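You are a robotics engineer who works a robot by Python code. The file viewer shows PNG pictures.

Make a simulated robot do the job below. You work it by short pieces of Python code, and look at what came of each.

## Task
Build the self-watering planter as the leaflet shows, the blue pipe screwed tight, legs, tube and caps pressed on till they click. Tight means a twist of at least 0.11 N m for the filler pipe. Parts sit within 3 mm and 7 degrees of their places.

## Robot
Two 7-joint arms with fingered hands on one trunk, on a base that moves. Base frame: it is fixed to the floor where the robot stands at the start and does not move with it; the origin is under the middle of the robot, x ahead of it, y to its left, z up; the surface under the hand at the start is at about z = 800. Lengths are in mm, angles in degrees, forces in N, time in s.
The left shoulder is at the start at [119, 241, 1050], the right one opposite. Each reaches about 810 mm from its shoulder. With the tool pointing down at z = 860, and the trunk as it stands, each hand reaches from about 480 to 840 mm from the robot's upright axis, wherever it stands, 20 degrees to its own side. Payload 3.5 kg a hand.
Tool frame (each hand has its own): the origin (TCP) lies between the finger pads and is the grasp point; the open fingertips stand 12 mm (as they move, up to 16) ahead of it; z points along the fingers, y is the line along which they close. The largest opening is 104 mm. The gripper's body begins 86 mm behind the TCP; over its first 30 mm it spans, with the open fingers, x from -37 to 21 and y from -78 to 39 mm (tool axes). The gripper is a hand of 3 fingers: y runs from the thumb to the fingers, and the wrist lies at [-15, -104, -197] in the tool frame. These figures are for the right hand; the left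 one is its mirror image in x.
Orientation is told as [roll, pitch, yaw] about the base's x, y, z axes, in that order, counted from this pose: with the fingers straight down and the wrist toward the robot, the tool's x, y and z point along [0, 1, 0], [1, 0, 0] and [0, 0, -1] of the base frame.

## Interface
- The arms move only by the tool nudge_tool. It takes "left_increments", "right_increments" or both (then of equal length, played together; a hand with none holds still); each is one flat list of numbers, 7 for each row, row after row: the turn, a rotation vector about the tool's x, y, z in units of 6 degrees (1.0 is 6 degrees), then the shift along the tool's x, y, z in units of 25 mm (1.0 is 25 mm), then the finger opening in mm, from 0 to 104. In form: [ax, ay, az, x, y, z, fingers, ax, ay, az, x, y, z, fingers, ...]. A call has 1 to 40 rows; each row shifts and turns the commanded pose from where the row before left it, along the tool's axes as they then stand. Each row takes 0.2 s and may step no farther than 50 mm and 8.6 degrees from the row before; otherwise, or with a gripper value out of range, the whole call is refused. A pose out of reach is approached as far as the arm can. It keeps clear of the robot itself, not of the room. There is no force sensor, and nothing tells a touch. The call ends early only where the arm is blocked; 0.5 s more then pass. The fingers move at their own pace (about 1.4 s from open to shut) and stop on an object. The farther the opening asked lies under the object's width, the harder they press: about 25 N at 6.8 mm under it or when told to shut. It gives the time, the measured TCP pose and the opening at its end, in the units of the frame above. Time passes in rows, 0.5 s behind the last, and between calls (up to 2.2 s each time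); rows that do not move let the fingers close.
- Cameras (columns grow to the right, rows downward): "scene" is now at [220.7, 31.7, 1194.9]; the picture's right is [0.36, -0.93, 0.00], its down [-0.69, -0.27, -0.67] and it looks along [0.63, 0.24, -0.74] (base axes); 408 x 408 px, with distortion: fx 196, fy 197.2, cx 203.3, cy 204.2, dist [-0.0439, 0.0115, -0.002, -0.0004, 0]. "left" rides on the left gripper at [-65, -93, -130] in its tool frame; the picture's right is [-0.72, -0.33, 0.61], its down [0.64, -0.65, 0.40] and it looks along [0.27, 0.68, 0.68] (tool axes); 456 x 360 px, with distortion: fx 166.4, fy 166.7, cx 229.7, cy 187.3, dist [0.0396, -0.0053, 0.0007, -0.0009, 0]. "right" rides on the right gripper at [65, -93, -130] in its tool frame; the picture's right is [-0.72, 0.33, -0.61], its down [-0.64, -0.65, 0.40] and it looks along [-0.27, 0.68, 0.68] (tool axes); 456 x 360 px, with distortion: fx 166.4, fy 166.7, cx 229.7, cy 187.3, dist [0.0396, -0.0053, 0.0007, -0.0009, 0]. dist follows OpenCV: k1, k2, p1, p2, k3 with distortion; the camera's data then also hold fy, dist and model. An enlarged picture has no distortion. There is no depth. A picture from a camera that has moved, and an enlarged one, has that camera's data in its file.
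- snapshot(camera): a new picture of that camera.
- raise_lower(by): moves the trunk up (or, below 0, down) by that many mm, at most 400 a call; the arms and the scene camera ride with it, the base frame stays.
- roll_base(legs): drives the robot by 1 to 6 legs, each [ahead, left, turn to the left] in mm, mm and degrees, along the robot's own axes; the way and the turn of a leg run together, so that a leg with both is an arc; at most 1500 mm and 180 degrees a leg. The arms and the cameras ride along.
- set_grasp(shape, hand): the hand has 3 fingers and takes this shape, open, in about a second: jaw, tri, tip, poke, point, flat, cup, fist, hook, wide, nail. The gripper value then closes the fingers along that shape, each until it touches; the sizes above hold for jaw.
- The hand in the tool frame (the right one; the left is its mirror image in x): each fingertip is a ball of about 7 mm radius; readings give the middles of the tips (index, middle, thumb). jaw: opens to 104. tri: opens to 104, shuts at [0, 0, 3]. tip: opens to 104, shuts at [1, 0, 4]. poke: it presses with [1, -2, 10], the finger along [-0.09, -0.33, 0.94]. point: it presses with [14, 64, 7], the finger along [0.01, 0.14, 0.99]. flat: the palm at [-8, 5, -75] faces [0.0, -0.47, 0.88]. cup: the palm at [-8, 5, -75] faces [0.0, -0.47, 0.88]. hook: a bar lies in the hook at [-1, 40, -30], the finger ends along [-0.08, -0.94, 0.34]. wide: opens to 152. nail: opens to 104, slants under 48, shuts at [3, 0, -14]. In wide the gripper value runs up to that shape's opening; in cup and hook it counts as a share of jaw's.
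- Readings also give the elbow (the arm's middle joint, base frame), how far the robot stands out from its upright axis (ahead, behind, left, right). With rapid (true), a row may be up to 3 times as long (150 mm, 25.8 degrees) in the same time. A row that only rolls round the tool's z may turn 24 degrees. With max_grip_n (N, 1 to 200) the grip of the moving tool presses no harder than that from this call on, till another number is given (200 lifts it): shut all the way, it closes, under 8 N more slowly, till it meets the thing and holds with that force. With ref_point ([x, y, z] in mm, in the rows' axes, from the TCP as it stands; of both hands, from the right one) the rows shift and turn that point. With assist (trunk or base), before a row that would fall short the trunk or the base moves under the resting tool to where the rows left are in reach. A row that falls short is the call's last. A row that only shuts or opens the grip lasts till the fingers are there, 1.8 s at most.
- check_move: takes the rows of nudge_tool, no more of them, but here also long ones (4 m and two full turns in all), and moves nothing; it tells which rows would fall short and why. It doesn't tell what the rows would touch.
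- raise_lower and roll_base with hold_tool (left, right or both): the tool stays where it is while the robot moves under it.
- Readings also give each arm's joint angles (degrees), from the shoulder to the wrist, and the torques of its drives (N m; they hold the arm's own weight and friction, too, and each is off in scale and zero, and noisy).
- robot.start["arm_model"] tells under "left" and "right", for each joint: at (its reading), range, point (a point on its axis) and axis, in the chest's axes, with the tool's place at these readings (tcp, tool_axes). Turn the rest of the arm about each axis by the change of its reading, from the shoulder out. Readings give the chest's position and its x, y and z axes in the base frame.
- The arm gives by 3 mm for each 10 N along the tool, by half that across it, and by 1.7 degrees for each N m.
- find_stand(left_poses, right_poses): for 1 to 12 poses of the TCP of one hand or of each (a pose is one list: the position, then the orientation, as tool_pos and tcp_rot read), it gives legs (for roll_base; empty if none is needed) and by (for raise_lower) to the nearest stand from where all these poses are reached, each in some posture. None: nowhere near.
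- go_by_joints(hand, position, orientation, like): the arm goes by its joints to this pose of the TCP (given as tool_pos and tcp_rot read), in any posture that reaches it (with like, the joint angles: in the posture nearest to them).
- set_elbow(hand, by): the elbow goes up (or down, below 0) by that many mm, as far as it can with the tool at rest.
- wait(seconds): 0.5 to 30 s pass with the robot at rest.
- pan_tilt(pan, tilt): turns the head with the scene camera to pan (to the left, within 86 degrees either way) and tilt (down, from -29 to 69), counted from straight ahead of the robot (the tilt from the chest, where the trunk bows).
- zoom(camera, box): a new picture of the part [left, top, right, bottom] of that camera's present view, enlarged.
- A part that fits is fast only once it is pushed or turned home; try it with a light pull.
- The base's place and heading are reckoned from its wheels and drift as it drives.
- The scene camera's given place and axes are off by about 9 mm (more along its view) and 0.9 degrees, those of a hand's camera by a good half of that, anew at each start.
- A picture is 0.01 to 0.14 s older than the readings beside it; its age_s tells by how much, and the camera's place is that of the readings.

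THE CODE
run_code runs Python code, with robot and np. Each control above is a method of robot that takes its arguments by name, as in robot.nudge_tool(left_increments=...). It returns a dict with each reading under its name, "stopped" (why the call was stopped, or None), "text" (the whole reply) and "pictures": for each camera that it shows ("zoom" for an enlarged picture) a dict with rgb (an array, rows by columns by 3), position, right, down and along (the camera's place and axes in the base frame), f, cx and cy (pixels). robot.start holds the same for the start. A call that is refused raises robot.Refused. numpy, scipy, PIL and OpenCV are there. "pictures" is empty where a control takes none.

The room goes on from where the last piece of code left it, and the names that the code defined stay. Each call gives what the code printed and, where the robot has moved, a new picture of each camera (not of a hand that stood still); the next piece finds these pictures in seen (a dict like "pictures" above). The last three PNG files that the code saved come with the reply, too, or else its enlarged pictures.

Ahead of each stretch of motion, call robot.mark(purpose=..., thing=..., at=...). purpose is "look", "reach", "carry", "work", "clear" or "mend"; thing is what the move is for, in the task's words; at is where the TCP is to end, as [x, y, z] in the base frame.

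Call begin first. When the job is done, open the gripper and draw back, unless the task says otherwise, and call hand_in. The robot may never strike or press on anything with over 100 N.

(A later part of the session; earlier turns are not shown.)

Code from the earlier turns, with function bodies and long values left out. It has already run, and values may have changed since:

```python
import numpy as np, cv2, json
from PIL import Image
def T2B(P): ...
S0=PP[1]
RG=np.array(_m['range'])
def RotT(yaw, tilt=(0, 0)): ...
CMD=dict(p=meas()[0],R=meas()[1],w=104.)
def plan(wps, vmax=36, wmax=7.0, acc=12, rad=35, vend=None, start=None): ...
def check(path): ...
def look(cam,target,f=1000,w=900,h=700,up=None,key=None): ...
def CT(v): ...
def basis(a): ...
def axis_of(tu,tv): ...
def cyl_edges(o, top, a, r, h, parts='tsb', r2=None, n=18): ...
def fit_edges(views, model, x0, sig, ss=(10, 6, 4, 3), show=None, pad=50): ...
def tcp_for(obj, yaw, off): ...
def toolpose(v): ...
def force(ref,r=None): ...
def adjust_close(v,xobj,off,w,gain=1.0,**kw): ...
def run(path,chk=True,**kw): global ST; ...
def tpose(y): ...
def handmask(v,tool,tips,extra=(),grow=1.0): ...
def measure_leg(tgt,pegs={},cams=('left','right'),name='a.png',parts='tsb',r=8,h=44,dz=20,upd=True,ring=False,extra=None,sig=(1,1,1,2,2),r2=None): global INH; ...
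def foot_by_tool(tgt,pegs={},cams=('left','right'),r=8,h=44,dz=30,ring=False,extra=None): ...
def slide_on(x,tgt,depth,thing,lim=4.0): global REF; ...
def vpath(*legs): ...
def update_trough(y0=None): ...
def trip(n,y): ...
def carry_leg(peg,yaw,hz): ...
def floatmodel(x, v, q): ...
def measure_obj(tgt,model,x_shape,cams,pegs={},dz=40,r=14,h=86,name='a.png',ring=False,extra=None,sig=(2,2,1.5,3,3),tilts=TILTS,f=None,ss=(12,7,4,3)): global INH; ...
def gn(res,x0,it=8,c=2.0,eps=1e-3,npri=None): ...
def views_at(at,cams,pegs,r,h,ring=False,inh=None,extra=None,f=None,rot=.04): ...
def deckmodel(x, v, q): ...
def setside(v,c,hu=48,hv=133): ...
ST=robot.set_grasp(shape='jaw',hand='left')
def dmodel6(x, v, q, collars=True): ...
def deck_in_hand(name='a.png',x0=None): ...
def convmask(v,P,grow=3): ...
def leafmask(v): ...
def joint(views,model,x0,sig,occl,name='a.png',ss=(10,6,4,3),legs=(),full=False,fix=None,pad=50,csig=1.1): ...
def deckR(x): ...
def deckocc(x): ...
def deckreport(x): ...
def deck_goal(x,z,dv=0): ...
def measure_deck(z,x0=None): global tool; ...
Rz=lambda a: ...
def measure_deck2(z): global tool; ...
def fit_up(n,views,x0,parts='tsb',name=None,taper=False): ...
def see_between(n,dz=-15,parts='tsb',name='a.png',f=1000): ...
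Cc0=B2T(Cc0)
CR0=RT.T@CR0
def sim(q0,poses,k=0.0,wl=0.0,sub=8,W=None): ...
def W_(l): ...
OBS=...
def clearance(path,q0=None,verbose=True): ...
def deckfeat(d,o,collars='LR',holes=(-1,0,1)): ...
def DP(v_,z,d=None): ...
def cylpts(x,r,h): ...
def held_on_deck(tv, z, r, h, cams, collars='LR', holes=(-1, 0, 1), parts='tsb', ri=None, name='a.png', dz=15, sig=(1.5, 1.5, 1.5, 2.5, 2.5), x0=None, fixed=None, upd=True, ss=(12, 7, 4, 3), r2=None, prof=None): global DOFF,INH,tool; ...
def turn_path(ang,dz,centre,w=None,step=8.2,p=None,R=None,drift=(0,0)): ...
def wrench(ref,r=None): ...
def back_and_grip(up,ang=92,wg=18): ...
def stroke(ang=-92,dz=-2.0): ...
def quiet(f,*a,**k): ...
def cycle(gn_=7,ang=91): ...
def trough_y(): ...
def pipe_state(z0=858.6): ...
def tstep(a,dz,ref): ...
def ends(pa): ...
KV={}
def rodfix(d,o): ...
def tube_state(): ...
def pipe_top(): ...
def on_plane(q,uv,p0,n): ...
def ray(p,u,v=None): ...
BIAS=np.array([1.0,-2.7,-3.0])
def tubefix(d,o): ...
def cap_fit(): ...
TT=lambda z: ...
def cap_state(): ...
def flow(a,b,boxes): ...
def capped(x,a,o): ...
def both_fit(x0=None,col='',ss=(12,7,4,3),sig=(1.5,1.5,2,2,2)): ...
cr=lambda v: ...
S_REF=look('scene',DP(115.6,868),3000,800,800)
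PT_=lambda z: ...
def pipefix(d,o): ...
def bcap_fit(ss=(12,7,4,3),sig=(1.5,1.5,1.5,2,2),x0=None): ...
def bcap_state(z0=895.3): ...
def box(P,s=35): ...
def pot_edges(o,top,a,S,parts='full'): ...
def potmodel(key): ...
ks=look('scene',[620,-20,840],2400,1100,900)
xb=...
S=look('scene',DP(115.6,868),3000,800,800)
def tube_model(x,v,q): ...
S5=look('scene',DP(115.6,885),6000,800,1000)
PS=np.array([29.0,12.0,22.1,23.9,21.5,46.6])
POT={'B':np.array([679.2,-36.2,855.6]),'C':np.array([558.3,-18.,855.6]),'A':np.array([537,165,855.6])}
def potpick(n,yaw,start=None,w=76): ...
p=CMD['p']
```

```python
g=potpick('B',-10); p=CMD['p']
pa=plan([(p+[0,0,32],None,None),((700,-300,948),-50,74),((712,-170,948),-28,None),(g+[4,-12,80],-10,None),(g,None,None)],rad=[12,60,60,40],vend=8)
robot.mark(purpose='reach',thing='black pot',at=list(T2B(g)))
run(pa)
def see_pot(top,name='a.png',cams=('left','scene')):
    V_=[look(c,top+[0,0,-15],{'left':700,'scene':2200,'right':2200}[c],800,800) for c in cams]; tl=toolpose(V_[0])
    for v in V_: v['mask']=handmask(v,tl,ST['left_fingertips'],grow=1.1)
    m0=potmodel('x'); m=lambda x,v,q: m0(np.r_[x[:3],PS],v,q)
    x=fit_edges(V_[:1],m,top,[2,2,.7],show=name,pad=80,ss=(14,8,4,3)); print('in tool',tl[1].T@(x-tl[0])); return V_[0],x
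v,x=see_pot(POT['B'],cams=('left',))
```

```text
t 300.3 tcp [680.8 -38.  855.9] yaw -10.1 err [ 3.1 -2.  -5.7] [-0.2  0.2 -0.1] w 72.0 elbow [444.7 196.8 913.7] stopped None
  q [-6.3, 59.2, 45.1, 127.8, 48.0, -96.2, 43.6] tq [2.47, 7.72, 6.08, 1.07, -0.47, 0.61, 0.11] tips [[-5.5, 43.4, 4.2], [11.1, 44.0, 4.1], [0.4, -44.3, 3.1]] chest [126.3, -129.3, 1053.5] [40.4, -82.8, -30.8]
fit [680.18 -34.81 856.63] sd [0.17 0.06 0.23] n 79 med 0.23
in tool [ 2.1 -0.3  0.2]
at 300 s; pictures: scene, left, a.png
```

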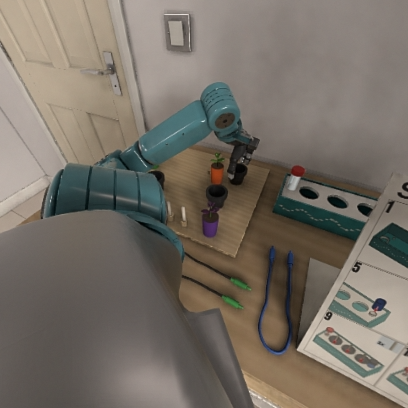

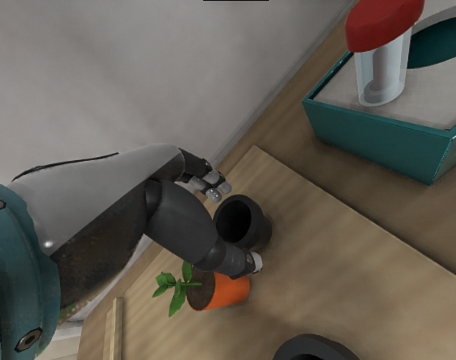

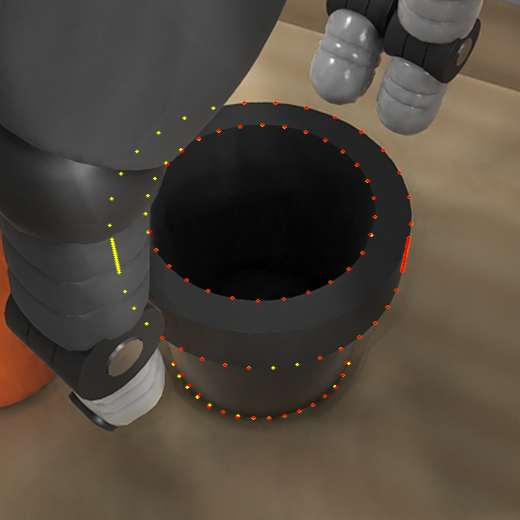

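```python
adjust_close(v,x,(2.4,-.2,-1.0),46,max_grip_n=11)
g=CMD['p']; INH=(np.array([2.5,0,46.0]),np.array([0,0,-1.]))
c=tcp_for(DP(-70+6,910),-25,(2.5,0,-.6))-np.array([1.0,-2.0,-1.5])
pb=plan([(g+[4,-6,70],None,None),((728,-190,940),-20,None),(c+[22,42,22],-25,None),(c,None,None)],rad=[30,60,30],vend=7)
robot.mark(purpose='carry',thing='black pot',at=list(T2B(c-[0,0,40])))
clearance(pb); run(pb)
def potprof(x,a,o):
    E,B,vis=pot_edges(o,x[:3]+a*PS[5],a,PS); return E+[B]
def pot_fit(tv,cams,ss=(12,7,4,3),sig=(1.5,1.5,1.5,2,2),x0=None,holes=(-1,0,1),body=True,dz=20):
    st={}
    def prof(x,a,o):
        E,B,vis=pot_edges(o,x[:3]+a*PS[5],a,PS); vis=st.setdefault(tuple(np.round(o)),vis&(B[0][:,2]>859.5)); return E+[(B[0][vis],B[1][vis])]
    return held_on_deck(tv,858.3,29.,PS[5],cams,collars='',holes=holes,dz=dz,sig=sig,ss=ss,prof=prof,x0=x0,fixed=endfix)
def endfix(d,o):
    z=np.array([0,0,1.])
    return [cyl_edges(o,DP(-115.8,906.5,d),z,18,11.6,'tsb',n=10),cyl_edges(o,DP(115.6,916.8,d)+[.2,.2,0],z,15.3,11.8,'tsb',n=10)]
x,V_=pot_fit(-70,('left','right'),ss=(18,10,6,4,3),sig=(2,2,2,3,3))
```

```text
obj in tool [ 2.1 -0.3  0.2] shift [-0.2 -0.3 -1.2]
t 301.6 tcp [678.9 -37.8 855.8] yaw -10.1 err [ 1.3 -1.6 -4.6] [-0.1  0.3 -0.1] w 51.2 elbow [447.  197.6 915.6] stopped None
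  q [-6.4, 59.1, 44.9, 128.0, 47.9, -96.2, 43.8] tq [2.68, 7.52, 6.53, 1.33, -0.45, 0.61, 0.1] tips [[-6.0, 32.8, 3.9], [11.0, 33.2, 3.6], [-0.1, -32.8, 3.0]] chest [126.3, -129.3, 1053.5] [40.4, -82.8, -30.8]
clear [(('elbow', 'potA'), 28), (('upper', 'potA'), 35), (('elbow', 'w1'), 37)] min elbow z 921 max joint step 9 end q [-38. 140.  51.  98.  77. -63.  82.]
t 305.1 tcp [ 651.7 -373.5  909.4] yaw -25.1 err [ 2.1 -1.2 -1.5] [-0.1  0.  -0.1] w 50.5 elbow [ 548.5  -45.5 1170.7] stopped None
  q [-40.6, 139.7, 53.0, 97.4, 75.6, -64.1, 81.7] tq [9.44, 1.36, 7.34, -2.4, -0.58, 0.27, 0.06] tips [[-6.0, 32.8, 3.9], [11.0, 33.2, 3.6], [-0.1, -32.8, 3.0]] chest [124.4, -129.9, 1056.5] [40.5, -82.8, -30.8]
joint [ 652.98 -371.97  863.48   -0.58   -0.96    0.07    0.17    0.4 ] sd [0.2  0.1  0.25 0.13 0.14 0.07 0.05 0.03] 
  troughyaw -0.00 cams [ 1.57  0.11 -0.23  0.22  1.33  0.64] med 0.30 [(166, 79, 18), (107, 55, 12)]
in hand [ 3.6  1.9 45.3] [-1.2 -0.2] foot-target [1.5 6.1 5.2] tilt [-0.6 -1. ] tool-cmd [ 0.2 -2.  -2.1]
at 305 s; pictures: scene, left, a.png
```

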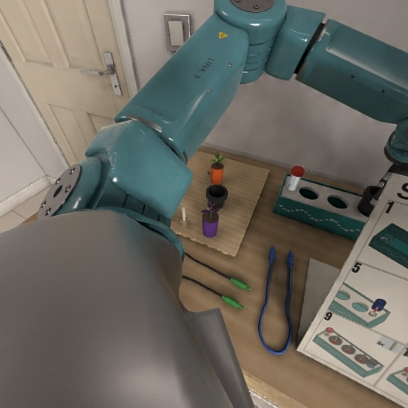

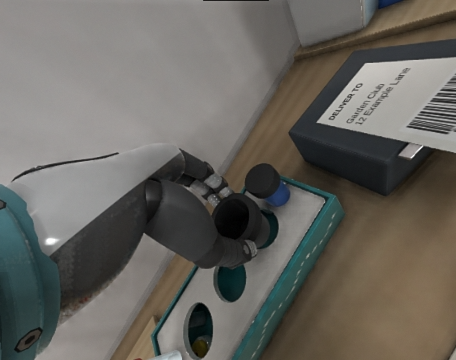

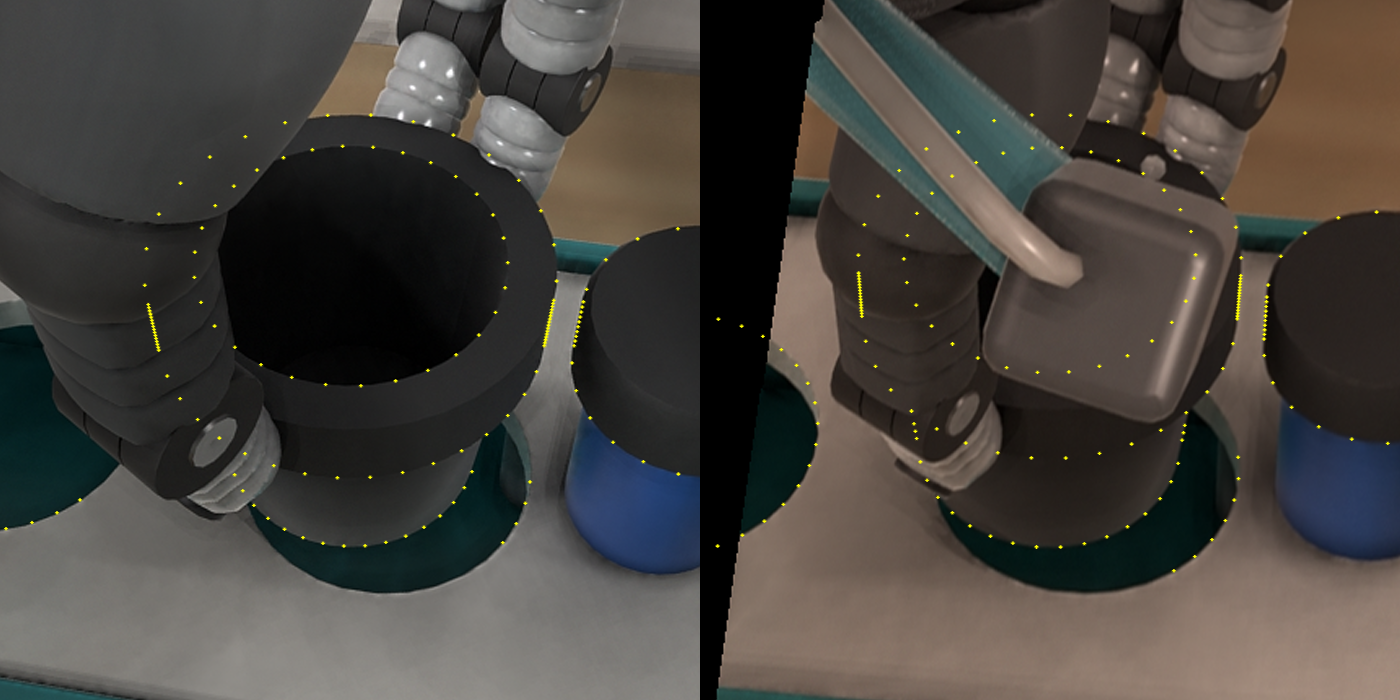

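```python
p,R,w=CMD['p'],CMD['R'],CMD['w']
def at(dv,z,tv=-70,du=.7): return p+DP(tv+dv,z)+[du,0,0]-x[:3]
pa=[(at(3.2,861),R,w),(at(2.3,856.5),R,w),(at(2.1,850),R,w),(at(1.4,842),R,w),(at(.3,834),R,w),(at(.2,829),R,w),(at(.2,827),R,w)]
REF=ST; run(pa); print(force(REF))
x,V_=pot_fit(-70,('left','scene'),dz=5)
```

```text
t 306.8 tcp [ 650.2 -380.2  871.4] yaw -25.1 err [ 1.3 -2.  -3. ] [-0.  -0.  -0.1] w 50.7 elbow [ 553.   -54.5 1157.7] stopped None
  q [-44.4, 141.1, 51.3, 97.4, 71.5, -61.0, 86.1] tq [9.68, 0.27, 7.17, -1.8, -0.71, 0.17, 0.13] tips [[-6.0, 32.8, 3.9], [11.0, 33.2, 3.6], [1.4, -32.8, 2.8]] chest [124.6, -130.0, 1056.5] [40.4, -82.8, -30.8]
[-0.1 -0.8 -0.4]
joint [ 650.42 -377.27  827.94    0.1    -1.03    0.07    0.05    0.45] sd [0.35 0.24 0.26 0.25 0.32 0.06 0.06 0.04] 
  troughyaw 0.00 cams [ 1.89  0.45 -0.22 -0.22 -0.06  0.45] med 0.23 [(123, 76, 17), (103, 69, 15)]
in hand [ 3.2  0.8 44.3] [-1.   0.4] foot-target [ -1.2   0.9 -30.4] tilt [ 0.1 -1. ] tool-cmd [-0.5 -1.6 -2.2]
at 307 s; pictures: scene, left, a.png
```

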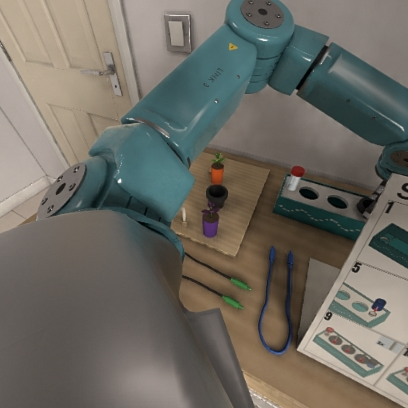

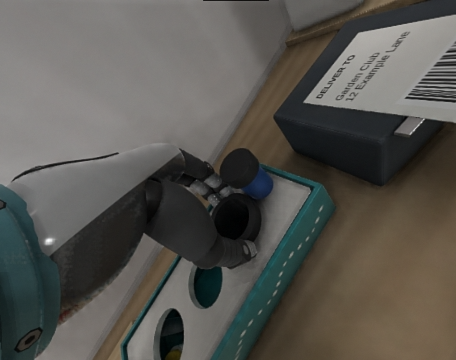

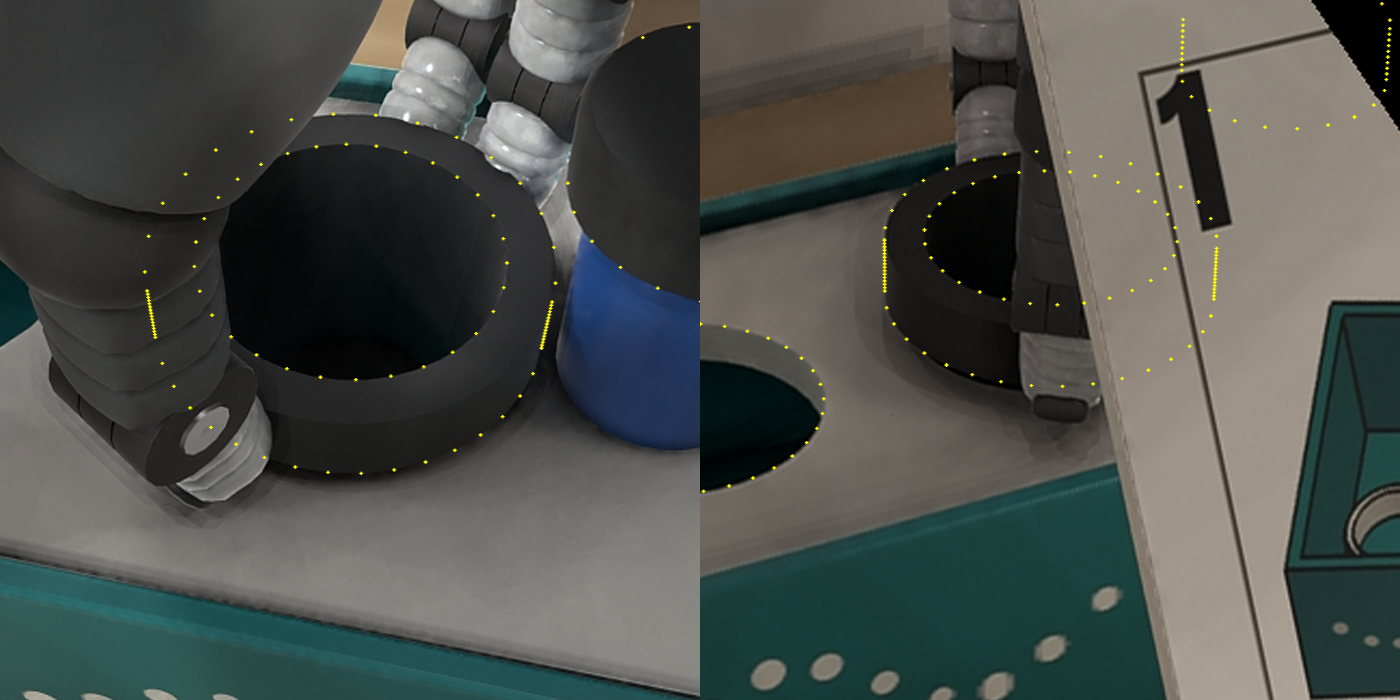

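```python
p,R,w=CMD['p'],CMD['R'],CMD['w']; q=p+[.9,-.7,-2.8]
robot.mark(purpose='carry',thing='black pot',at=list(T2B(q)))
quiet(run,[(q,R,w),(q,R,70)])
del OBS['potB']
x,V_=pot_fit(-70,('left','scene'),dz=5,x0=np.r_[DP(-70,823.9),0,0])
for yaw in(-45,-60,-75):
    g=potpick('C',yaw); p=CMD['p']
    pa=plan([(p+[0,2,58],None,None),((605,-215,950),-38,74),(g+[4,-14,82],yaw,None),(g,None,None)],rad=[25,70,40],vend=8)
    c=tcp_for(DP(0,912),-35,(2.5,0,-.6))-np.array([1.0,-2.0,-1.5])
    pb=plan([(g+[3,-6,68],None,None),((585,-205,938),-42,None),(c+[-18,22,22],-35,None),(c,None,None)],start=ends(pa),rad=[30,60,25],vend=7)
    print(yaw,len(pa),len(pb),check(pa+pb)[:60].replace('\n',' ')); cl,o=clearance(pa); clearance(pb,q0=list(o[-1][0]))
```

```text
joint [ 649.87 -378.01  823.96    0.3     0.02    0.07    0.05    0.41] sd [0.3  0.23 0.21 0.24 0.3  0.06 0.06 0.04] 
  troughyaw -0.02 cams [ 2.16 -0.35  0.86 -0.14 -0.08  0.49] med 0.29 [(127, 77, 17), (102, 69, 15)]
in hand [ 2.2  0.7 45.6] [0.1 0.3] foot-target [ -1.7   0.2 -34.3] tilt [0.3 0. ] tool-cmd [-1.5 -0.7 -2.1]
-45 17 14 every row is in reach left fingertips at the last pose, as n
clear [(('cam', 'leaf'), 19), (('wrist', 'leaf'), 50), (('elbow', 'potA'), 51)] min elbow z 891 max joint step 10 end q [-27.  43.  74. 144.  77. -91.   9.]
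clear [(('cam', 'leaf'), 15), (('cam', 'purple'), 60), (('wrist', 'leaf'), 72)] min elbow z 899 max joint step 8 end q [-38. 122.  57. 110.  72. -65.  67.]
-60 17 14 every row is in reach left fingertips at the last pose, as n
clear [(('cam', 'leaf'), 19), (('elbow', 'potA'), 49), (('wrist', 'leaf'), 50)] min elbow z 890 max joint step 10 end q [-25.  44.  74. 139.  86. -91.  -7.]
clear [(('cam', 'leaf'), 15), (('cam', 'purple'), 70), (('wrist', 'leaf'), 72)] min elbow z 898 max joint step 11 end q [-37. 122.  56. 110.  73. -65.  67.]
-75 17 14 every row is in reach left fingertips at the last pose, as n
clear [(('cam', 'leaf'), 20), (('elbow', 'potA'), 49), (('wrist', 'leaf'), 50)] min elbow z 897 max joint step 13 end q [-24.  46.  73. 132.  95. -93. -22.]
clear [(('cam', 'leaf'), 15), (('wrist', 'leaf'), 72), (('fore', 'w1'), 73)] min elbow z 905 max joint step 14 end q [-37. 122.  56. 110.  73. -64.  67.]
at 308 s; pictures: scene, left, a.png
```

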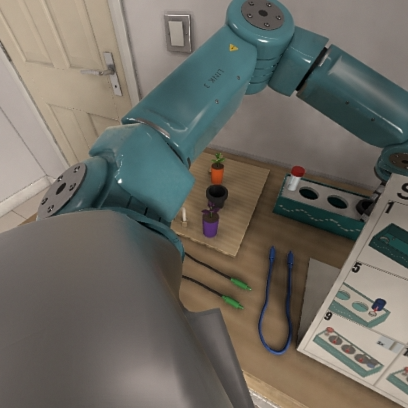

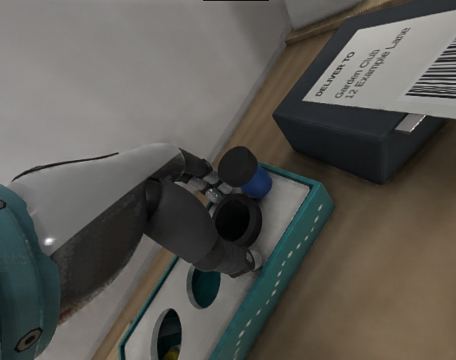

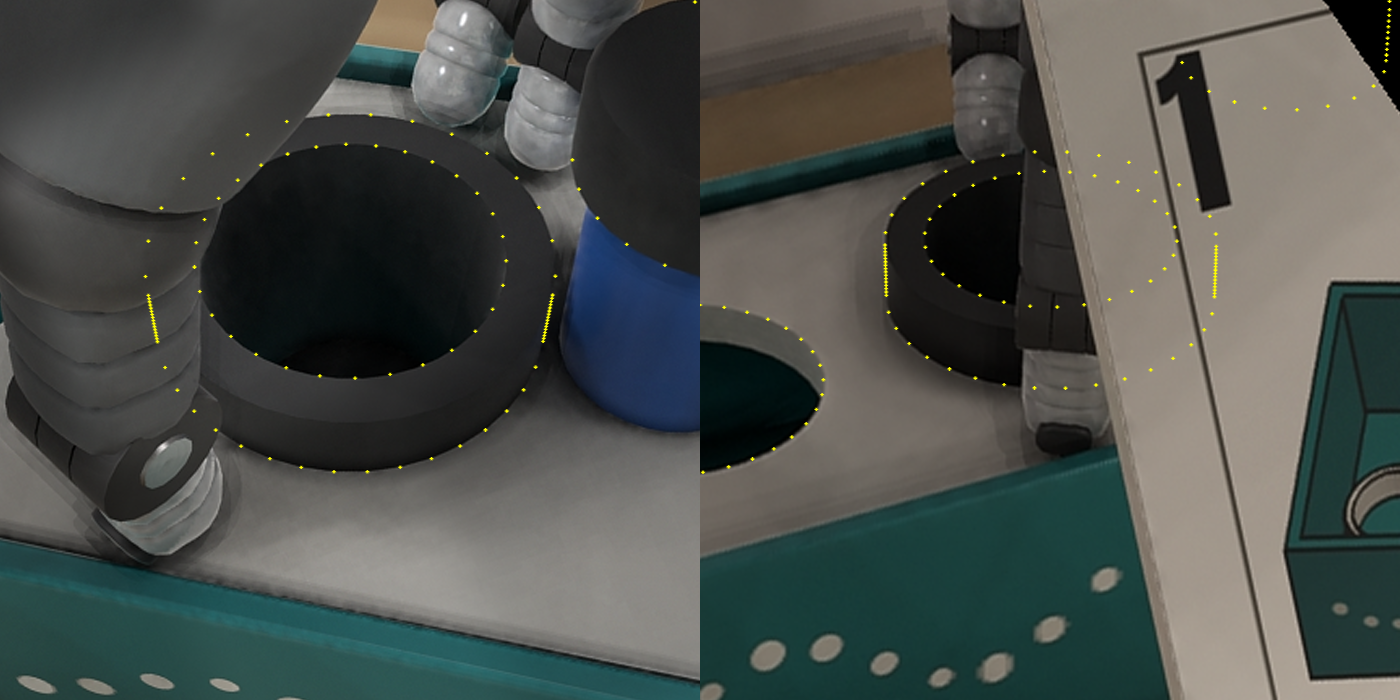

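```python
def elb(o): 
    e=min(o,key=lambda a:a[1][2])[1]; return e.round()
q0=ST['left_joint angles']; print(q0)
for yaw in(-60,-75,-90,-100):
    g=potpick('C',yaw); p=CMD['p']
    pa=plan([(p+[0,2,62],None,None),((635,-215,958),-50,74),(g+[4,-14,86],yaw,None),(g,None,None)],rad=[25,70,40],vend=8)
    c=tcp_for(DP(0,912),-42,(2.5,0,-.6))-np.array([1.0,-2.0,-1.5])
    pb=plan([(g+[3,-6,68],None,None),((597,-215,938),-68,None),(c+[-14,16,22],-45,None),(c,-42,None)],start=ends(pa),rad=[30,50,25],vend=7)
    print(yaw,len(pa),len(pb),check(pa+pb)[:60].replace('\n',' ')); cl,o=clearance(pa); print(elb(o)); cl,o=clearance(pb,q0=list(o[-1][0]))
    s=dict(p=c-[0,0,41],R=RotT(-42),w=70); gA=potpick('A',yaw)
    pc=plan([(s['p'],None,None),(s['p']+[0,2,62],None,None),((625,-190,958),-55,74),((570,0,950),yaw,None),(gA+[4,-14,80],yaw,None),(gA,None,None)],start=ends(pb),rad=[1,25,70,70,40],vend=8)
    cl,o=clearance(pc,q0=list(o[-1][0])); print(elb(o))
print('shoulder',Cc0+CR0@S0)
```

```text
[-44.7, 141.1, 51.1, 97.5, 71.1, -60.8, 86.5]
-60 18 15 every row is in reach left fingertips at the last pose, as n
clear [(('cam', 'leaf'), 44), (('wrist', 'leaf'), 50), (('elbow', 'potA'), 52)] min elbow z 893 max joint step 9 end q [-26.  44.  74. 139.  86. -91.  -7.]
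[359. 236. 893.]
clear [(('cam', 'leaf'), 35), (('cam', 'purple'), 70), (('fore', 'w1'), 75)] min elbow z 900 max joint step 10 end q [-36. 121.  54. 109.  76. -59.  59.]
clear [(('cam', 'leaf'), 48), (('elbow', 'potA'), 51), (('upper', 'potA'), 58)] min elbow z 917 max joint step 8 end q [-42.  29.  97. 117. 102. -97. -43.]
[257. 263. 917.]
-75 18 15 every row is in reach left fingertips at the last pose, as n
clear [(('cam', 'leaf'), 44), (('wrist', 'leaf'), 50), (('elbow', 'potA'), 52)] min elbow z 899 max joint step 10 end q [-25.  47.  73. 132.  95. -92. -22.]
[371. 236. 899.]
clear [(('cam', 'leaf'), 35), (('fore', 'w1'), 75), (('elbow', 'potA'), 82)] min elbow z 907 max joint step 10 end q [-36. 121.  54. 109.  76. -59.  59.]
clear [(('cam', 'leaf'), 48), (('elbow', 'potA'), 51), (('upper', 'potA'), 58)] min elbow z 926 max joint step 8 end q [ -45.   33.   96.  111.  108. -101.  -57.]
[396. 239. 926.]
-90 18 15 every row is in reach left fingertips at the last pose, as n
clear [(('cam', 'leaf'), 44), (('wrist', 'leaf'), 50), (('elbow', 'potA'), 53)] min elbow z 911 max joint step 11 end q [-25.  51.  71. 127. 102. -94. -36.]
[388. 235. 911.]
clear [(('cam', 'leaf'), 35), (('fore', 'w1'), 78), (('elbow', 'potA'), 82)] min elbow z 919 max joint step 10 end q [-36. 121.  54. 109.  76. -59.  59.]
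clear [(('cam', 'leaf'), 48), (('elbow', 'potA'), 53), (('upper', 'potA'), 60)] min elbow z 936 max joint step 11 end q [ -48.   38.   94.  106.  113. -105.  -70.]
[409. 237. 936.]
-100 19 15 every row is in reach left fingertips at the last pose, as n
clear [(('cam', 'leaf'), 43), (('wrist', 'leaf'), 50), (('elbow', 'potA'), 54)] min elbow z 921 max joint step 11 end q [-25.  54.  69. 123. 107. -96. -45.]
[400. 234. 921.]
clear [(('cam', 'leaf'), 35), (('elbow', 'potA'), 81), (('fore', 'w1'), 81)] min elbow z 928 max joint step 11 end q [-36. 121.  54. 109.  76. -59.  59.]
clear [(('cam', 'leaf'), 48), (('elbow', 'potA'), 54), (('upper', 'potA'), 61)] min elbow z 945 max joint step 11 end q [ -51.   41.   93.  103.  116. -107.  -78.]
[435. 225. 945.]
shoulder [ 273.7  -10.9 1045.9]
at 308 s; pictures: scene
```

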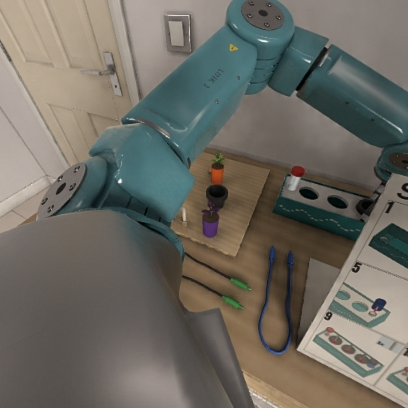

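```python
yaw=-80; g=potpick('C',yaw); p=CMD['p']
pa=plan([(p+[0,2,62],None,None),((635,-215,958),-50,74),(g+[4,-14,86],yaw,None),(g,None,None)],rad=[25,70,40],vend=8)
robot.mark(purpose='reach',thing='black pot',at=list(T2B(g)))
run(pa); v,x=see_pot(POT['C'],cams=('left',))
```

```text
t 312.3 tcp [557.  -17.7 859.9] yaw -80.0 err [ 2.1 -2.  -1.7] [-0.1 -0.1  0. ] w 74.3 elbow [370.5 226.6 892.6] stopped None
  q [-19.6, 46.0, 68.1, 129.9, 94.0, -95.7, -27.4] tq [0.06, 5.54, 5.02, 1.07, 0.31, 0.66, 0.05] tips [[-6.4, 44.3, 3.6], [10.3, 44.1, 3.6], [0.1, -45.0, 2.5]] chest [122.8, -129.8, 1058.7] [40.4, -82.8, -30.8]
fit [559.62 -17.99 856.23] sd [0.09 0.12 0.2 ] n 83 med 0.16
in tool [0.9 1.7 2.1]
at 312 s; pictures: scene, left, a.png
```

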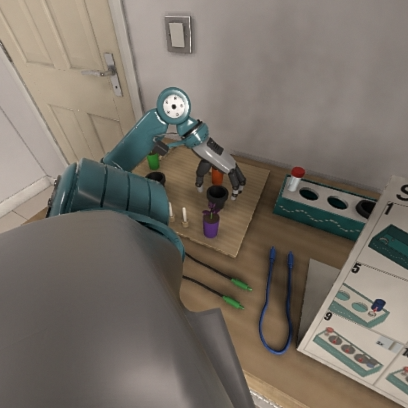

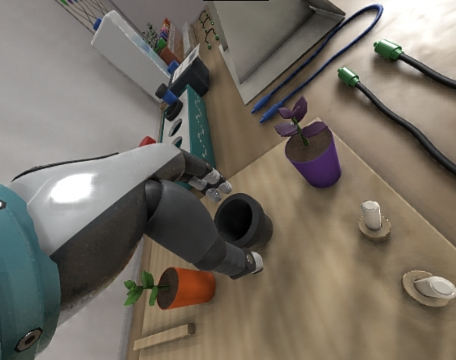

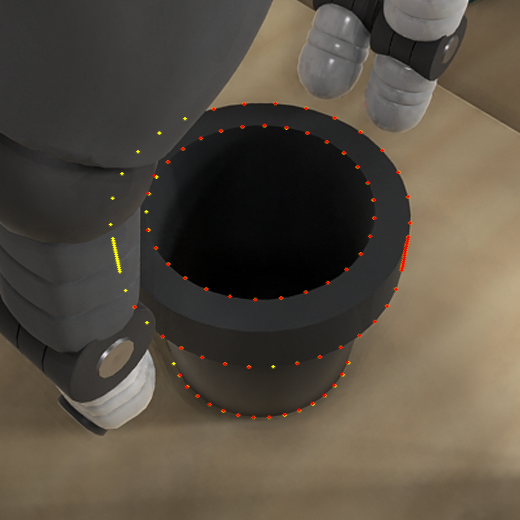

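```python
KV['purple_l']=look('left',[463,-41,860],800,800,900); KV['w3_l']=look('left',[459,26,850],800,600,600); KV['orange_l2']=look('left',[651,18,860],900,900,900)
adjust_close(v,x,(2.4,.3,-.4),46,max_grip_n=11)
g=CMD['p']; INH=(np.array([2.8,.6,45.5]),np.array([0,0,-1.])); del OBS['potC']
c=tcp_for(DP(0,866),-42,INH[0])-np.array([0.,-2.0,-2.])
pb=plan([(g+[3,-6,70],None,None),((597,-215,938),-68,None),(c+[-14,16,22],-45,None),(c,-42,None)],rad=[30,50,25],vend=7)
robot.mark(purpose='carry',thing='black pot',at=list(T2B(c-[0,0,42])))
clearance(pb); run(pb)
x,V_=pot_fit(0,('left','scene'),ss=(18,10,6,4,3),sig=(2,2,2,3,3),holes=(0,1))
```

```text
obj in tool [0.9 1.7 2.1] shift [-1.3 -1.7 -2.5]
t 313.6 tcp [555.6 -19.3 856.3] yaw -80.0 err [ 2.  -1.9 -2.8] [-0.1 -0.   0. ] w 50.8 elbow [373.7 227.2 894.6] stopped None
  q [-19.7, 45.6, 67.5, 130.5, 93.5, -95.3, -27.3] tq [0.51, 5.78, 5.39, 1.16, 0.47, 0.65, 0.09] tips [[-6.0, 33.5, 4.3], [10.9, 32.5, 3.2], [0.2, -31.9, 2.9]] chest [122.8, -129.8, 1058.7] [40.4, -82.8, -30.8]
clear [(('cam', 'leaf'), 35), (('fore', 'w1'), 62), (('elbow', 'potA'), 74)] min elbow z 895 max joint step 10 end q [-35. 121.  53. 109.  76. -59.  59.]
t 317.1 tcp [ 652.4 -310.1  912.3] yaw -42.0 err [ 1.3 -2.2 -1.2] [ 0.1 -0.2  0. ] w 49.9 elbow [ 554.5   41.6 1152.6] stopped None
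  q [-33.2, 123.2, 48.7, 108.5, 76.2, -55.9, 60.0] tq [8.36, 3.11, 7.73, -1.55, -0.57, 0.32, 0.14] tips [[-5.5, 32.2, 4.6], [11.3, 33.3, 5.5], [0.1, -33.0, 3.0]] chest [124.8, -129.8, 1056.9] [40.4, -82.8, -30.8]
joint [ 653.88 -309.31  867.04    0.44    0.56    0.11    0.      0.34] sd [0.16 0.12 0.17 0.14 0.16 0.05 0.06 0.03] 
  troughyaw -0.02 cams [ 1.39 -0.54  0.28  0.11 -0.21  0.21] med 0.32 [(152, 97, 23), (183, 87, 17)]
in hand [ 3.1  1.4 45.3] [0.7 0.1] foot-target [ 0.4 -1.   8.7] tilt [0.4 0.6] tool-cmd [-0.4 -2.7 -1.2]
at 317 s; pictures: scene, left, a.png
```

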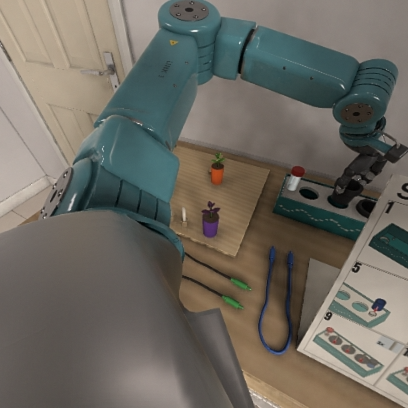

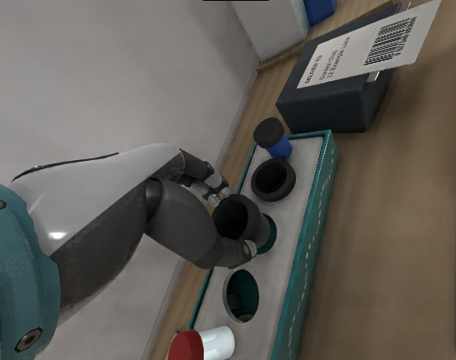

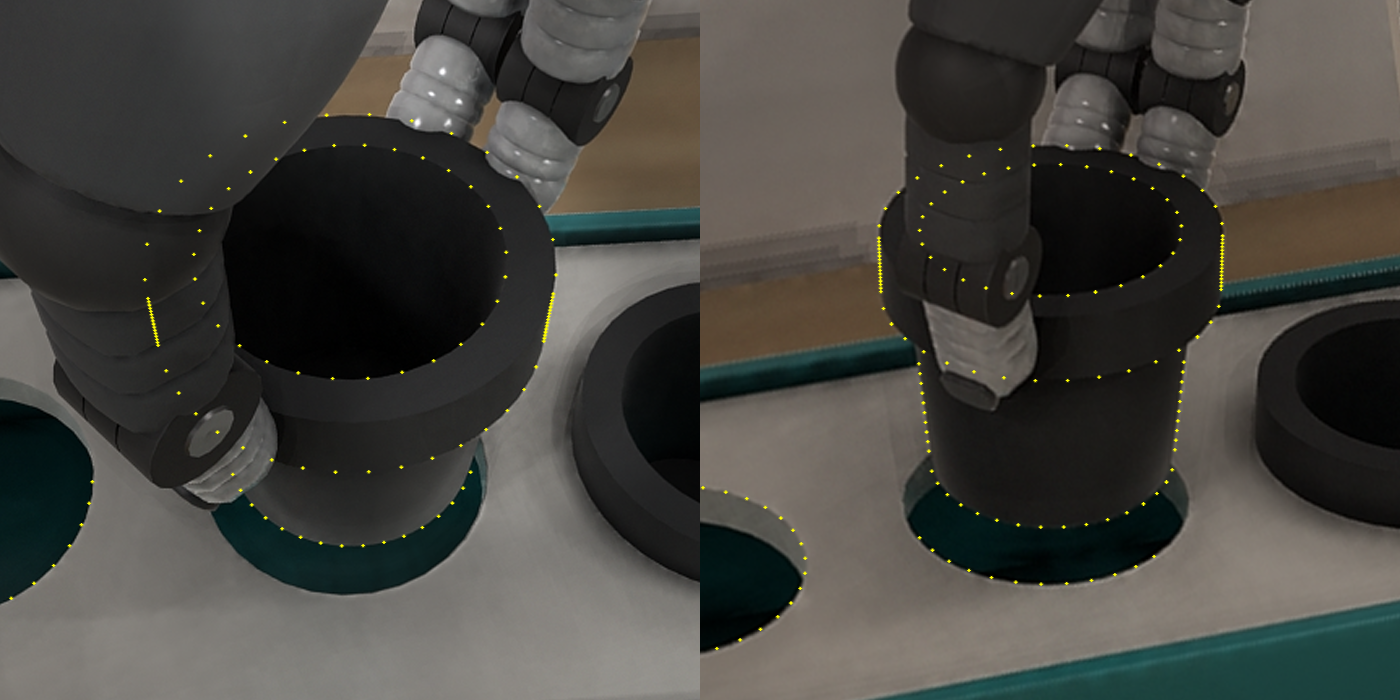

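```python
p,R,w=CMD['p'],CMD['R'],CMD['w']; q=p+DP(0,825.6)+[.4,-.2,0]-x[:3]
REF=ST; run(plan([(np.r_[q[:2],p[2]-8],None,None),(q,None,None)],vmax=10,acc=5,rad=4,vend=3)); print(force(REF))
if force(REF)[2]<4: quiet(run,[(q,R,69)])
x,V_=pot_fit(0,('left','scene'),dz=5,x0=np.r_[DP(0,823.9),0,0],holes=(1,))
```

```text
t 318.8 tcp [ 653.2 -308.2  870.8] yaw -42.0 err [ 2.2 -1.1 -1.3] [-0.1 -0.2  0. ] w 49.9 elbow [ 556.9   41.9 1143.4] stopped None
  q [-37.4, 122.8, 46.2, 109.8, 69.4, -51.7, 65.0] tq [7.73, 2.81, 7.41, -1.33, -0.55, 0.22, 0.11] tips [[-5.5, 32.2, 4.6], [11.0, 32.7, 4.5], [-0.8, -33.2, 2.2]] chest [124.9, -129.8, 1056.9] [40.4, -82.8, -30.8]
[-0.  -0.3  1. ]
joint [ 654.01 -306.91  823.57    0.19    0.27    0.23    0.2     0.48] sd [0.25 0.26 0.19 0.19 0.31 0.06 0.06 0.03] 
  troughyaw 0.03 cams [ 1.35  1.18 -0.84  0.31 -0.14  0.01] med 0.28 [(112, 81, 20), (124, 72, 17)]
in hand [ 2.6  1.3 46.8] [0.3 0.1] foot-target [  0.4   1.2 -34.7] tilt [0.2 0.3] tool-cmd [ 0.2 -0.9 -1.7]
at 320 s; pictures: scene, left, a.png
```

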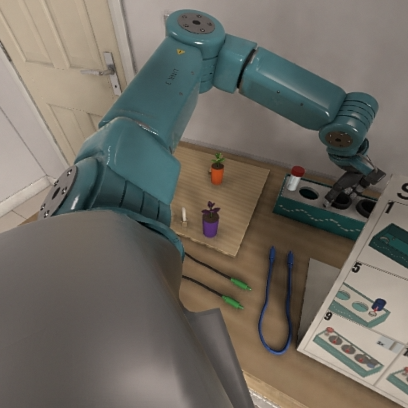

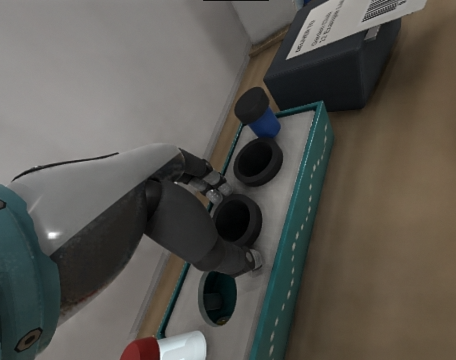

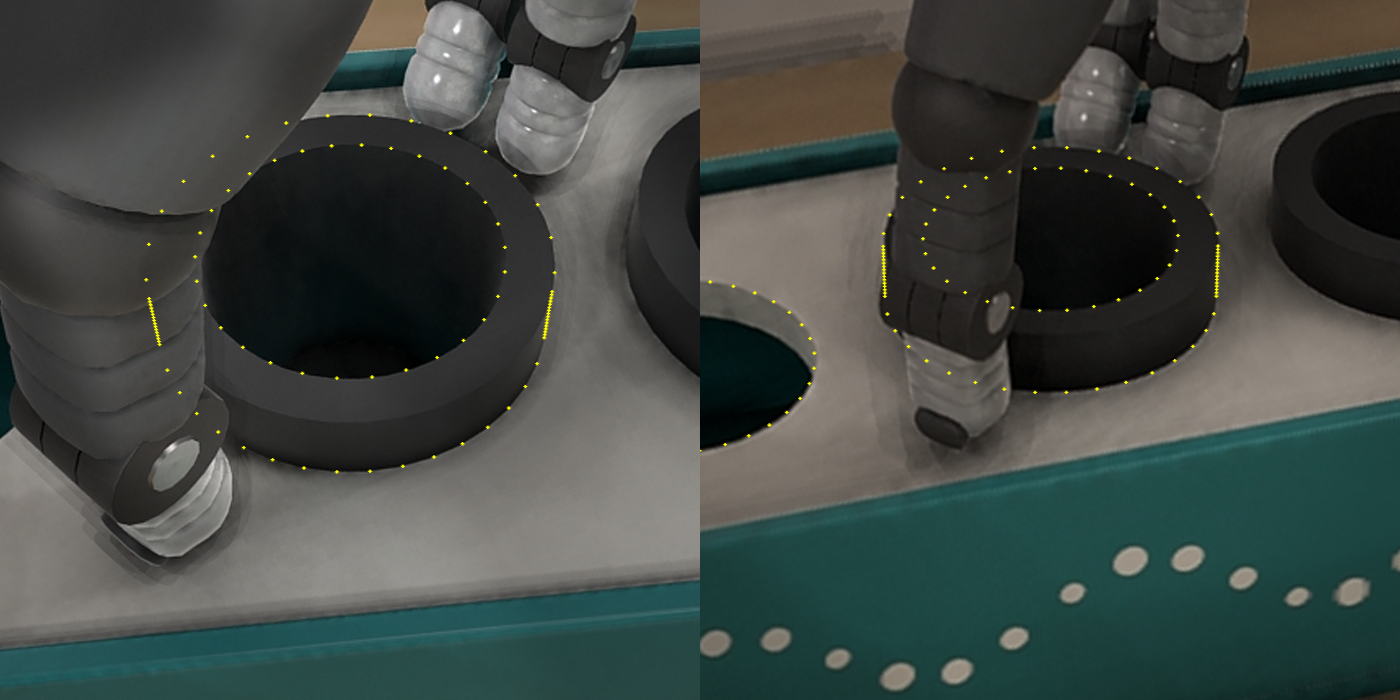

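```python
yaw=-80; g=potpick('A',yaw); p=CMD['p']
pa=plan([(p+[0,2,66],None,None),((625,-190,958),-58,74),((570,0,955),yaw,None),(g+[4,-14,84],yaw,None),(g,None,None)],rad=[25,70,70,40],vend=8)
c=tcp_for(DP(70-3.5,864),-30,(2.8,.8,45.5))-np.array([0.,-2.0,-2.])
pb=plan([(g+[3,-6,70],None,None),((575,-20,938),-70,None),((598,-215,935),-48,None),(c+[-20,-6,16],-32,None),(c,-30,None)],start=ends(pa),rad=[30,70,35,20],vend=7)
print(len(pa),len(pb),check((pa+pb)[:40])[:100]); cl,o=clearance(pa); print(elb(o)); cl2,o=clearance(pb,q0=list(o[-1][0])); print(elb(o))
print(np.array([a[0] for a in pb]).round())
if min(cl,cl2)>25:
    robot.mark(purpose='reach',thing='black pot',at=list(T2B(g)))
    run(pa); v,x=see_pot(POT['A'],cams=('left',))
```

```text
21 19 every row is in reach
left fingertips at the last pose, as now bent (base frame): [[735.0, -67.0, 90
clear [(('elbow', 'potA'), 47), (('cam', 'leaf'), 48), (('upper', 'potA'), 54)] min elbow z 929 max joint step 10 end q [ -46.   35.   95.  109.  110. -102.  -61.]
[402. 237. 929.]
clear [(('cam', 'leaf'), 29), (('wrist', 'leaf'), 86), (('fore', 'leaf'), 99)] min elbow z 945 max joint step 11 end q [-37. 109.  60. 119.  69. -73.  67.]
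[279. 275. 945.]
[[ 534.  167.  870.]
 [ 535.  165.  889.]
 [ 537.  159.  918.]
 [ 542.  137.  932.]
 [ 549.  104.  934.]
 [ 556.   69.  935.]
 [ 563.   35.  936.]
 [ 570.    1.  937.]
 [ 576.  -34.  937.]
 [ 581.  -68.  937.]
 [ 585. -103.  937.]
 [ 589. -138.  936.]
 [ 593. -172.  936.]
 [ 599. -204.  935.]
 [ 610. -225.  933.]
 [ 624. -240.  929.]
 [ 639. -246.  923.]
 [ 650. -243.  914.]
 [ 653. -242.  912.]]
t 324.7 tcp [532.8 166.3 860.6] yaw -80.0 err [-0.7 -1.  -1. ] [-0.1 -0.1  0. ] w 73.4 elbow [276.2 274.6 937.3] stopped None
  q [-44.2, 34.2, 93.5, 110.3, 108.5, -101.9, -60.9] tq [-3.28, 3.66, 6.77, 0.87, 0.65, 0.15, 0.05] tips [[-5.8, 42.6, 4.3], [11.4, 44.4, 3.9], [0.0, -44.5, 3.6]] chest [123.8, -129.7, 1058.2] [40.4, -82.8, -30.8]
fit [538.17 165.15 855.53] sd [0.11 0.16 0.25] n 75 med 0.18
in tool [6.7 1.9 2.7]
at 325 s; pictures: scene, left, a.png
```

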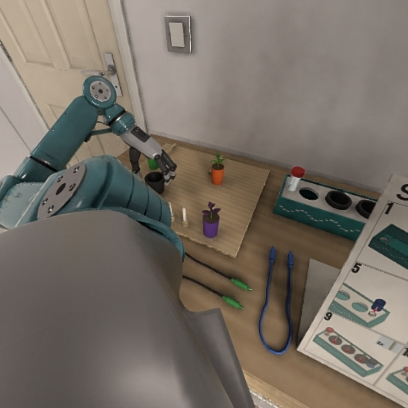

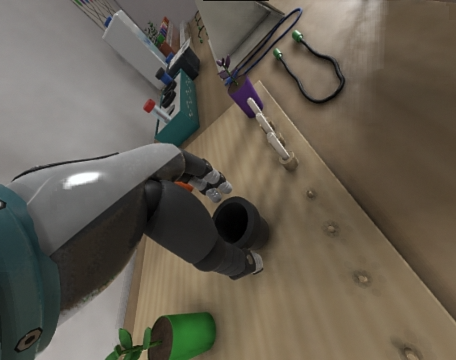

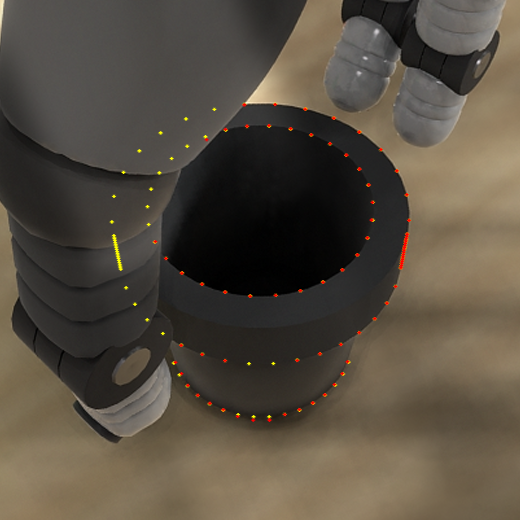

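```python
KV['green_l']=look('left',[632,242,855],800,900,900)
adjust_close(v,x,(2.4,.3,-.4),46,max_grip_n=11)
g=CMD['p']; INH=(np.array([2.8,.8,45.5]),np.array([0,0,-1.])); del OBS['potA']
c=tcp_for(DP(70-4,865),-30,INH[0])-np.array([0.,-2.0,-2.])
pb=plan([(g+[3,-6,72],None,None),((575,-20,940),-70,None),((596,-215,938),-50,None),(c+[-20,-7,16],-32,None),(c,-30,None)],rad=[30,70,35,20],vend=7)
robot.mark(purpose='carry',thing='black pot',at=list(T2B(c-[0,0,41])))
clearance(pb); run(pb)
x,V_=pot_fit(70,('left','scene'),ss=(18,10,6,4,3),sig=(2,2,2,3,3),holes=(1,))
```

```text
obj in tool [6.7 1.9 2.7] shift [ 4.5 -0.8 -3.1]
t 325.9 tcp [536.7 165.  856.4] yaw -80.0 err [-1.3 -1.5 -2.1] [-0.1 -0.1  0. ] w 51.3 elbow [279.6 271.  939.6] stopped None
  q [-43.9, 34.9, 92.6, 109.4, 107.9, -101.5, -61.3] tq [-2.99, 3.28, 6.5, 1.2, 0.72, 0.29, 0.08] tips [[-6.5, 32.9, 4.2], [10.3, 33.2, 4.0], [0.3, -33.4, 3.7]] chest [123.8, -129.7, 1058.2] [40.4, -82.8, -30.8]
clear [(('cam', 'leaf'), 29), (('wrist', 'leaf'), 85), (('fore', 'leaf'), 98)] min elbow z 942 max joint step 11 end q [-36. 109.  59. 119.  69. -72.  67.]
t 330.3 tcp [ 652.6 -242.6  908.8] yaw -30.1 err [-0.6 -0.5 -3.7] [-0.1 -0.2 -0.1] w 49.9 elbow [ 550.3  100.  1096. ] stopped None
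  q [-48.8, 107.8, 71.0, 118.3, 65.5, -74.3, 66.3] tq [6.61, 1.58, 8.4, -0.6, -0.66, 0.34, 0.09] tips [[-5.5, 31.8, 4.2], [11.8, 32.1, 3.8], [0.3, -33.4, 3.7]] chest [123.8, -129.3, 1059.6] [40.4, -82.8, -30.8]
joint [ 654.77 -242.09  862.37   -0.34   -0.89    0.26    0.27    0.46] sd [0.16 0.11 0.16 0.13 0.14 0.21 0.08 0.09] 
  troughyaw -0.02 cams [ 1.58 -0.23  0.88  0.45 -0.2   0.02] med 0.24 [(87, 86, 19), (144, 89, 17)]
in hand [ 2.3  1.2 45.6] [-0.9  0.3] foot-target [-0.6 -4.1  4.1] tilt [-0.3 -0.9] tool-cmd [-0.7 -1.3 -4.5]
at 330 s; pictures: scene, left, a.png
```

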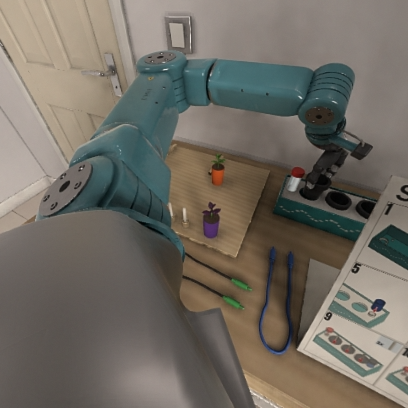

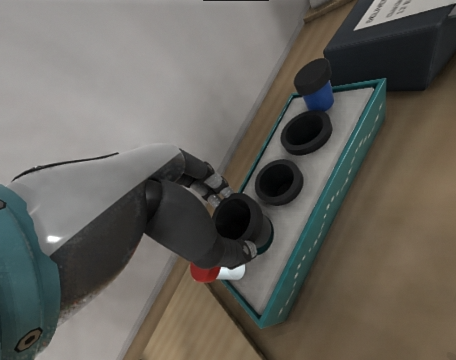

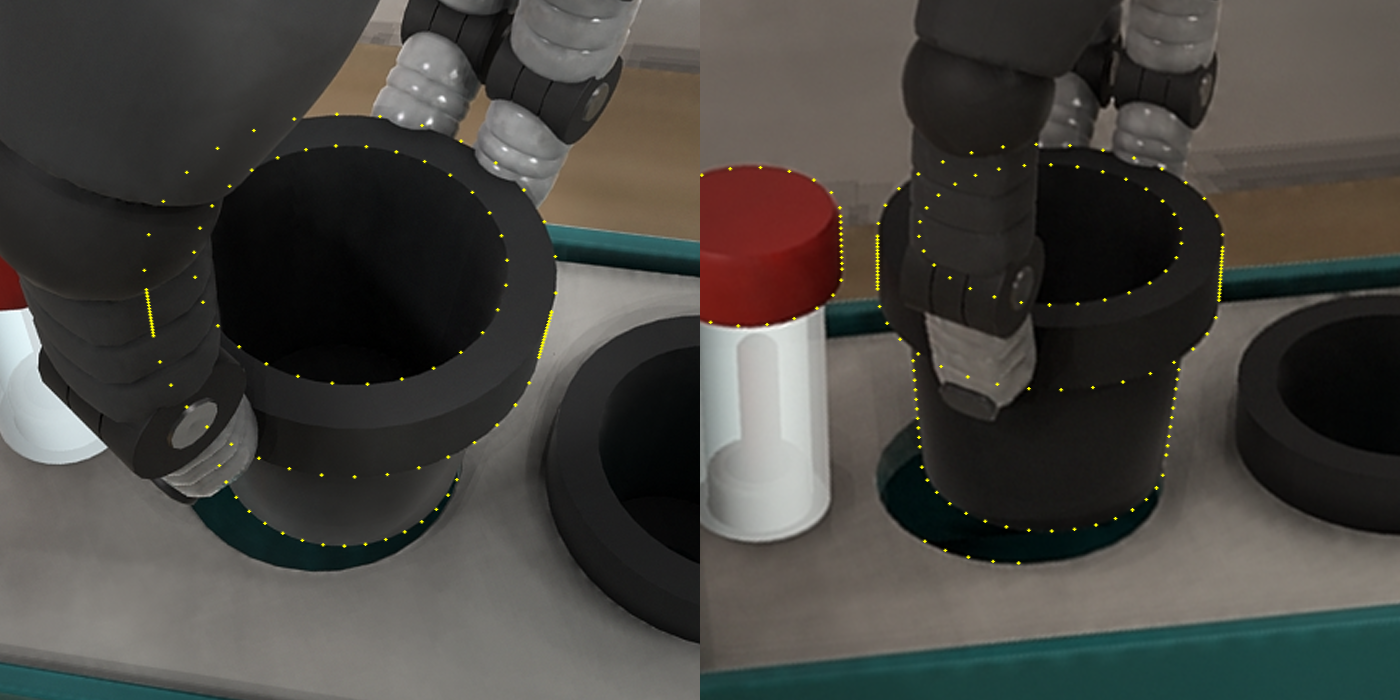

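```python
p,R,w=CMD['p'],CMD['R'],CMD['w']
pa=[(at(dv,z,70,0),R,w) for dv,z in((-2,861),(-1.3,856),(-.9,848),(-.4,839),(-.3,831),(-.3,827),(-.3,825.6))]
REF=ST; run(pa); print(force(REF))
x,V_=pot_fit(70,('left','scene'),dz=5,holes=())
```

```text
t 331.9 tcp [ 654.4 -240.1  872. ] yaw -30.1 err [ 0.6 -1.7 -3.7] [-0.1 -0.2 -0.1] w 49.9 elbow [ 551.8  103.6 1091.3] stopped None
  q [-49.2, 107.2, 64.4, 119.4, 60.7, -69.2, 69.6] tq [6.37, 2.26, 7.78, -0.38, -0.71, 0.44, 0.13] tips [[-5.5, 31.8, 4.2], [11.8, 32.1, 3.8], [0.3, -33.4, 3.7]] chest [123.8, -129.2, 1060.0] [40.4, -82.8, -30.8]
[-0.5  1.3  1.6]
Traceback (most recent call last):
  File "code167", line 13, in pot_fit
    return held_on_deck(tv,858.3,29.,PS[5],cams,collars='',holes=holes,dz=dz,sig=sig,ss=ss,prof=prof,x0=x0,fixed=endfix)
  File "code87", line 29, in joint
    for (P,Tn),mk in((opts(z,k),HM[k]|v.get('omask',False)),(tp[:2],om)):
                      ~~~~^^^^^
  File "code87", line 21, in opts
    P,Tn=model(z[:n],views[k],Q[k]); return P+z[n+1+3*k:n+4+3*k],Tn
         ~~~~~^^^^^^^^^^^^^^^^^^^^^
  File "code98", line 10, in deckfeat
    return np.vstack([e[0] for e in E])@Rz.T+c,np.vstack([e[1] for e in E])@Rz.T
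           ~~~~~~~~~^^^^^^^^^^^^^^^^^^^
ValueError: need at least one array to concatenate
at 332 s; pictures: scene, left, 5992_zoom.png, 5993_zoom.png, 5994_zoom.png
```

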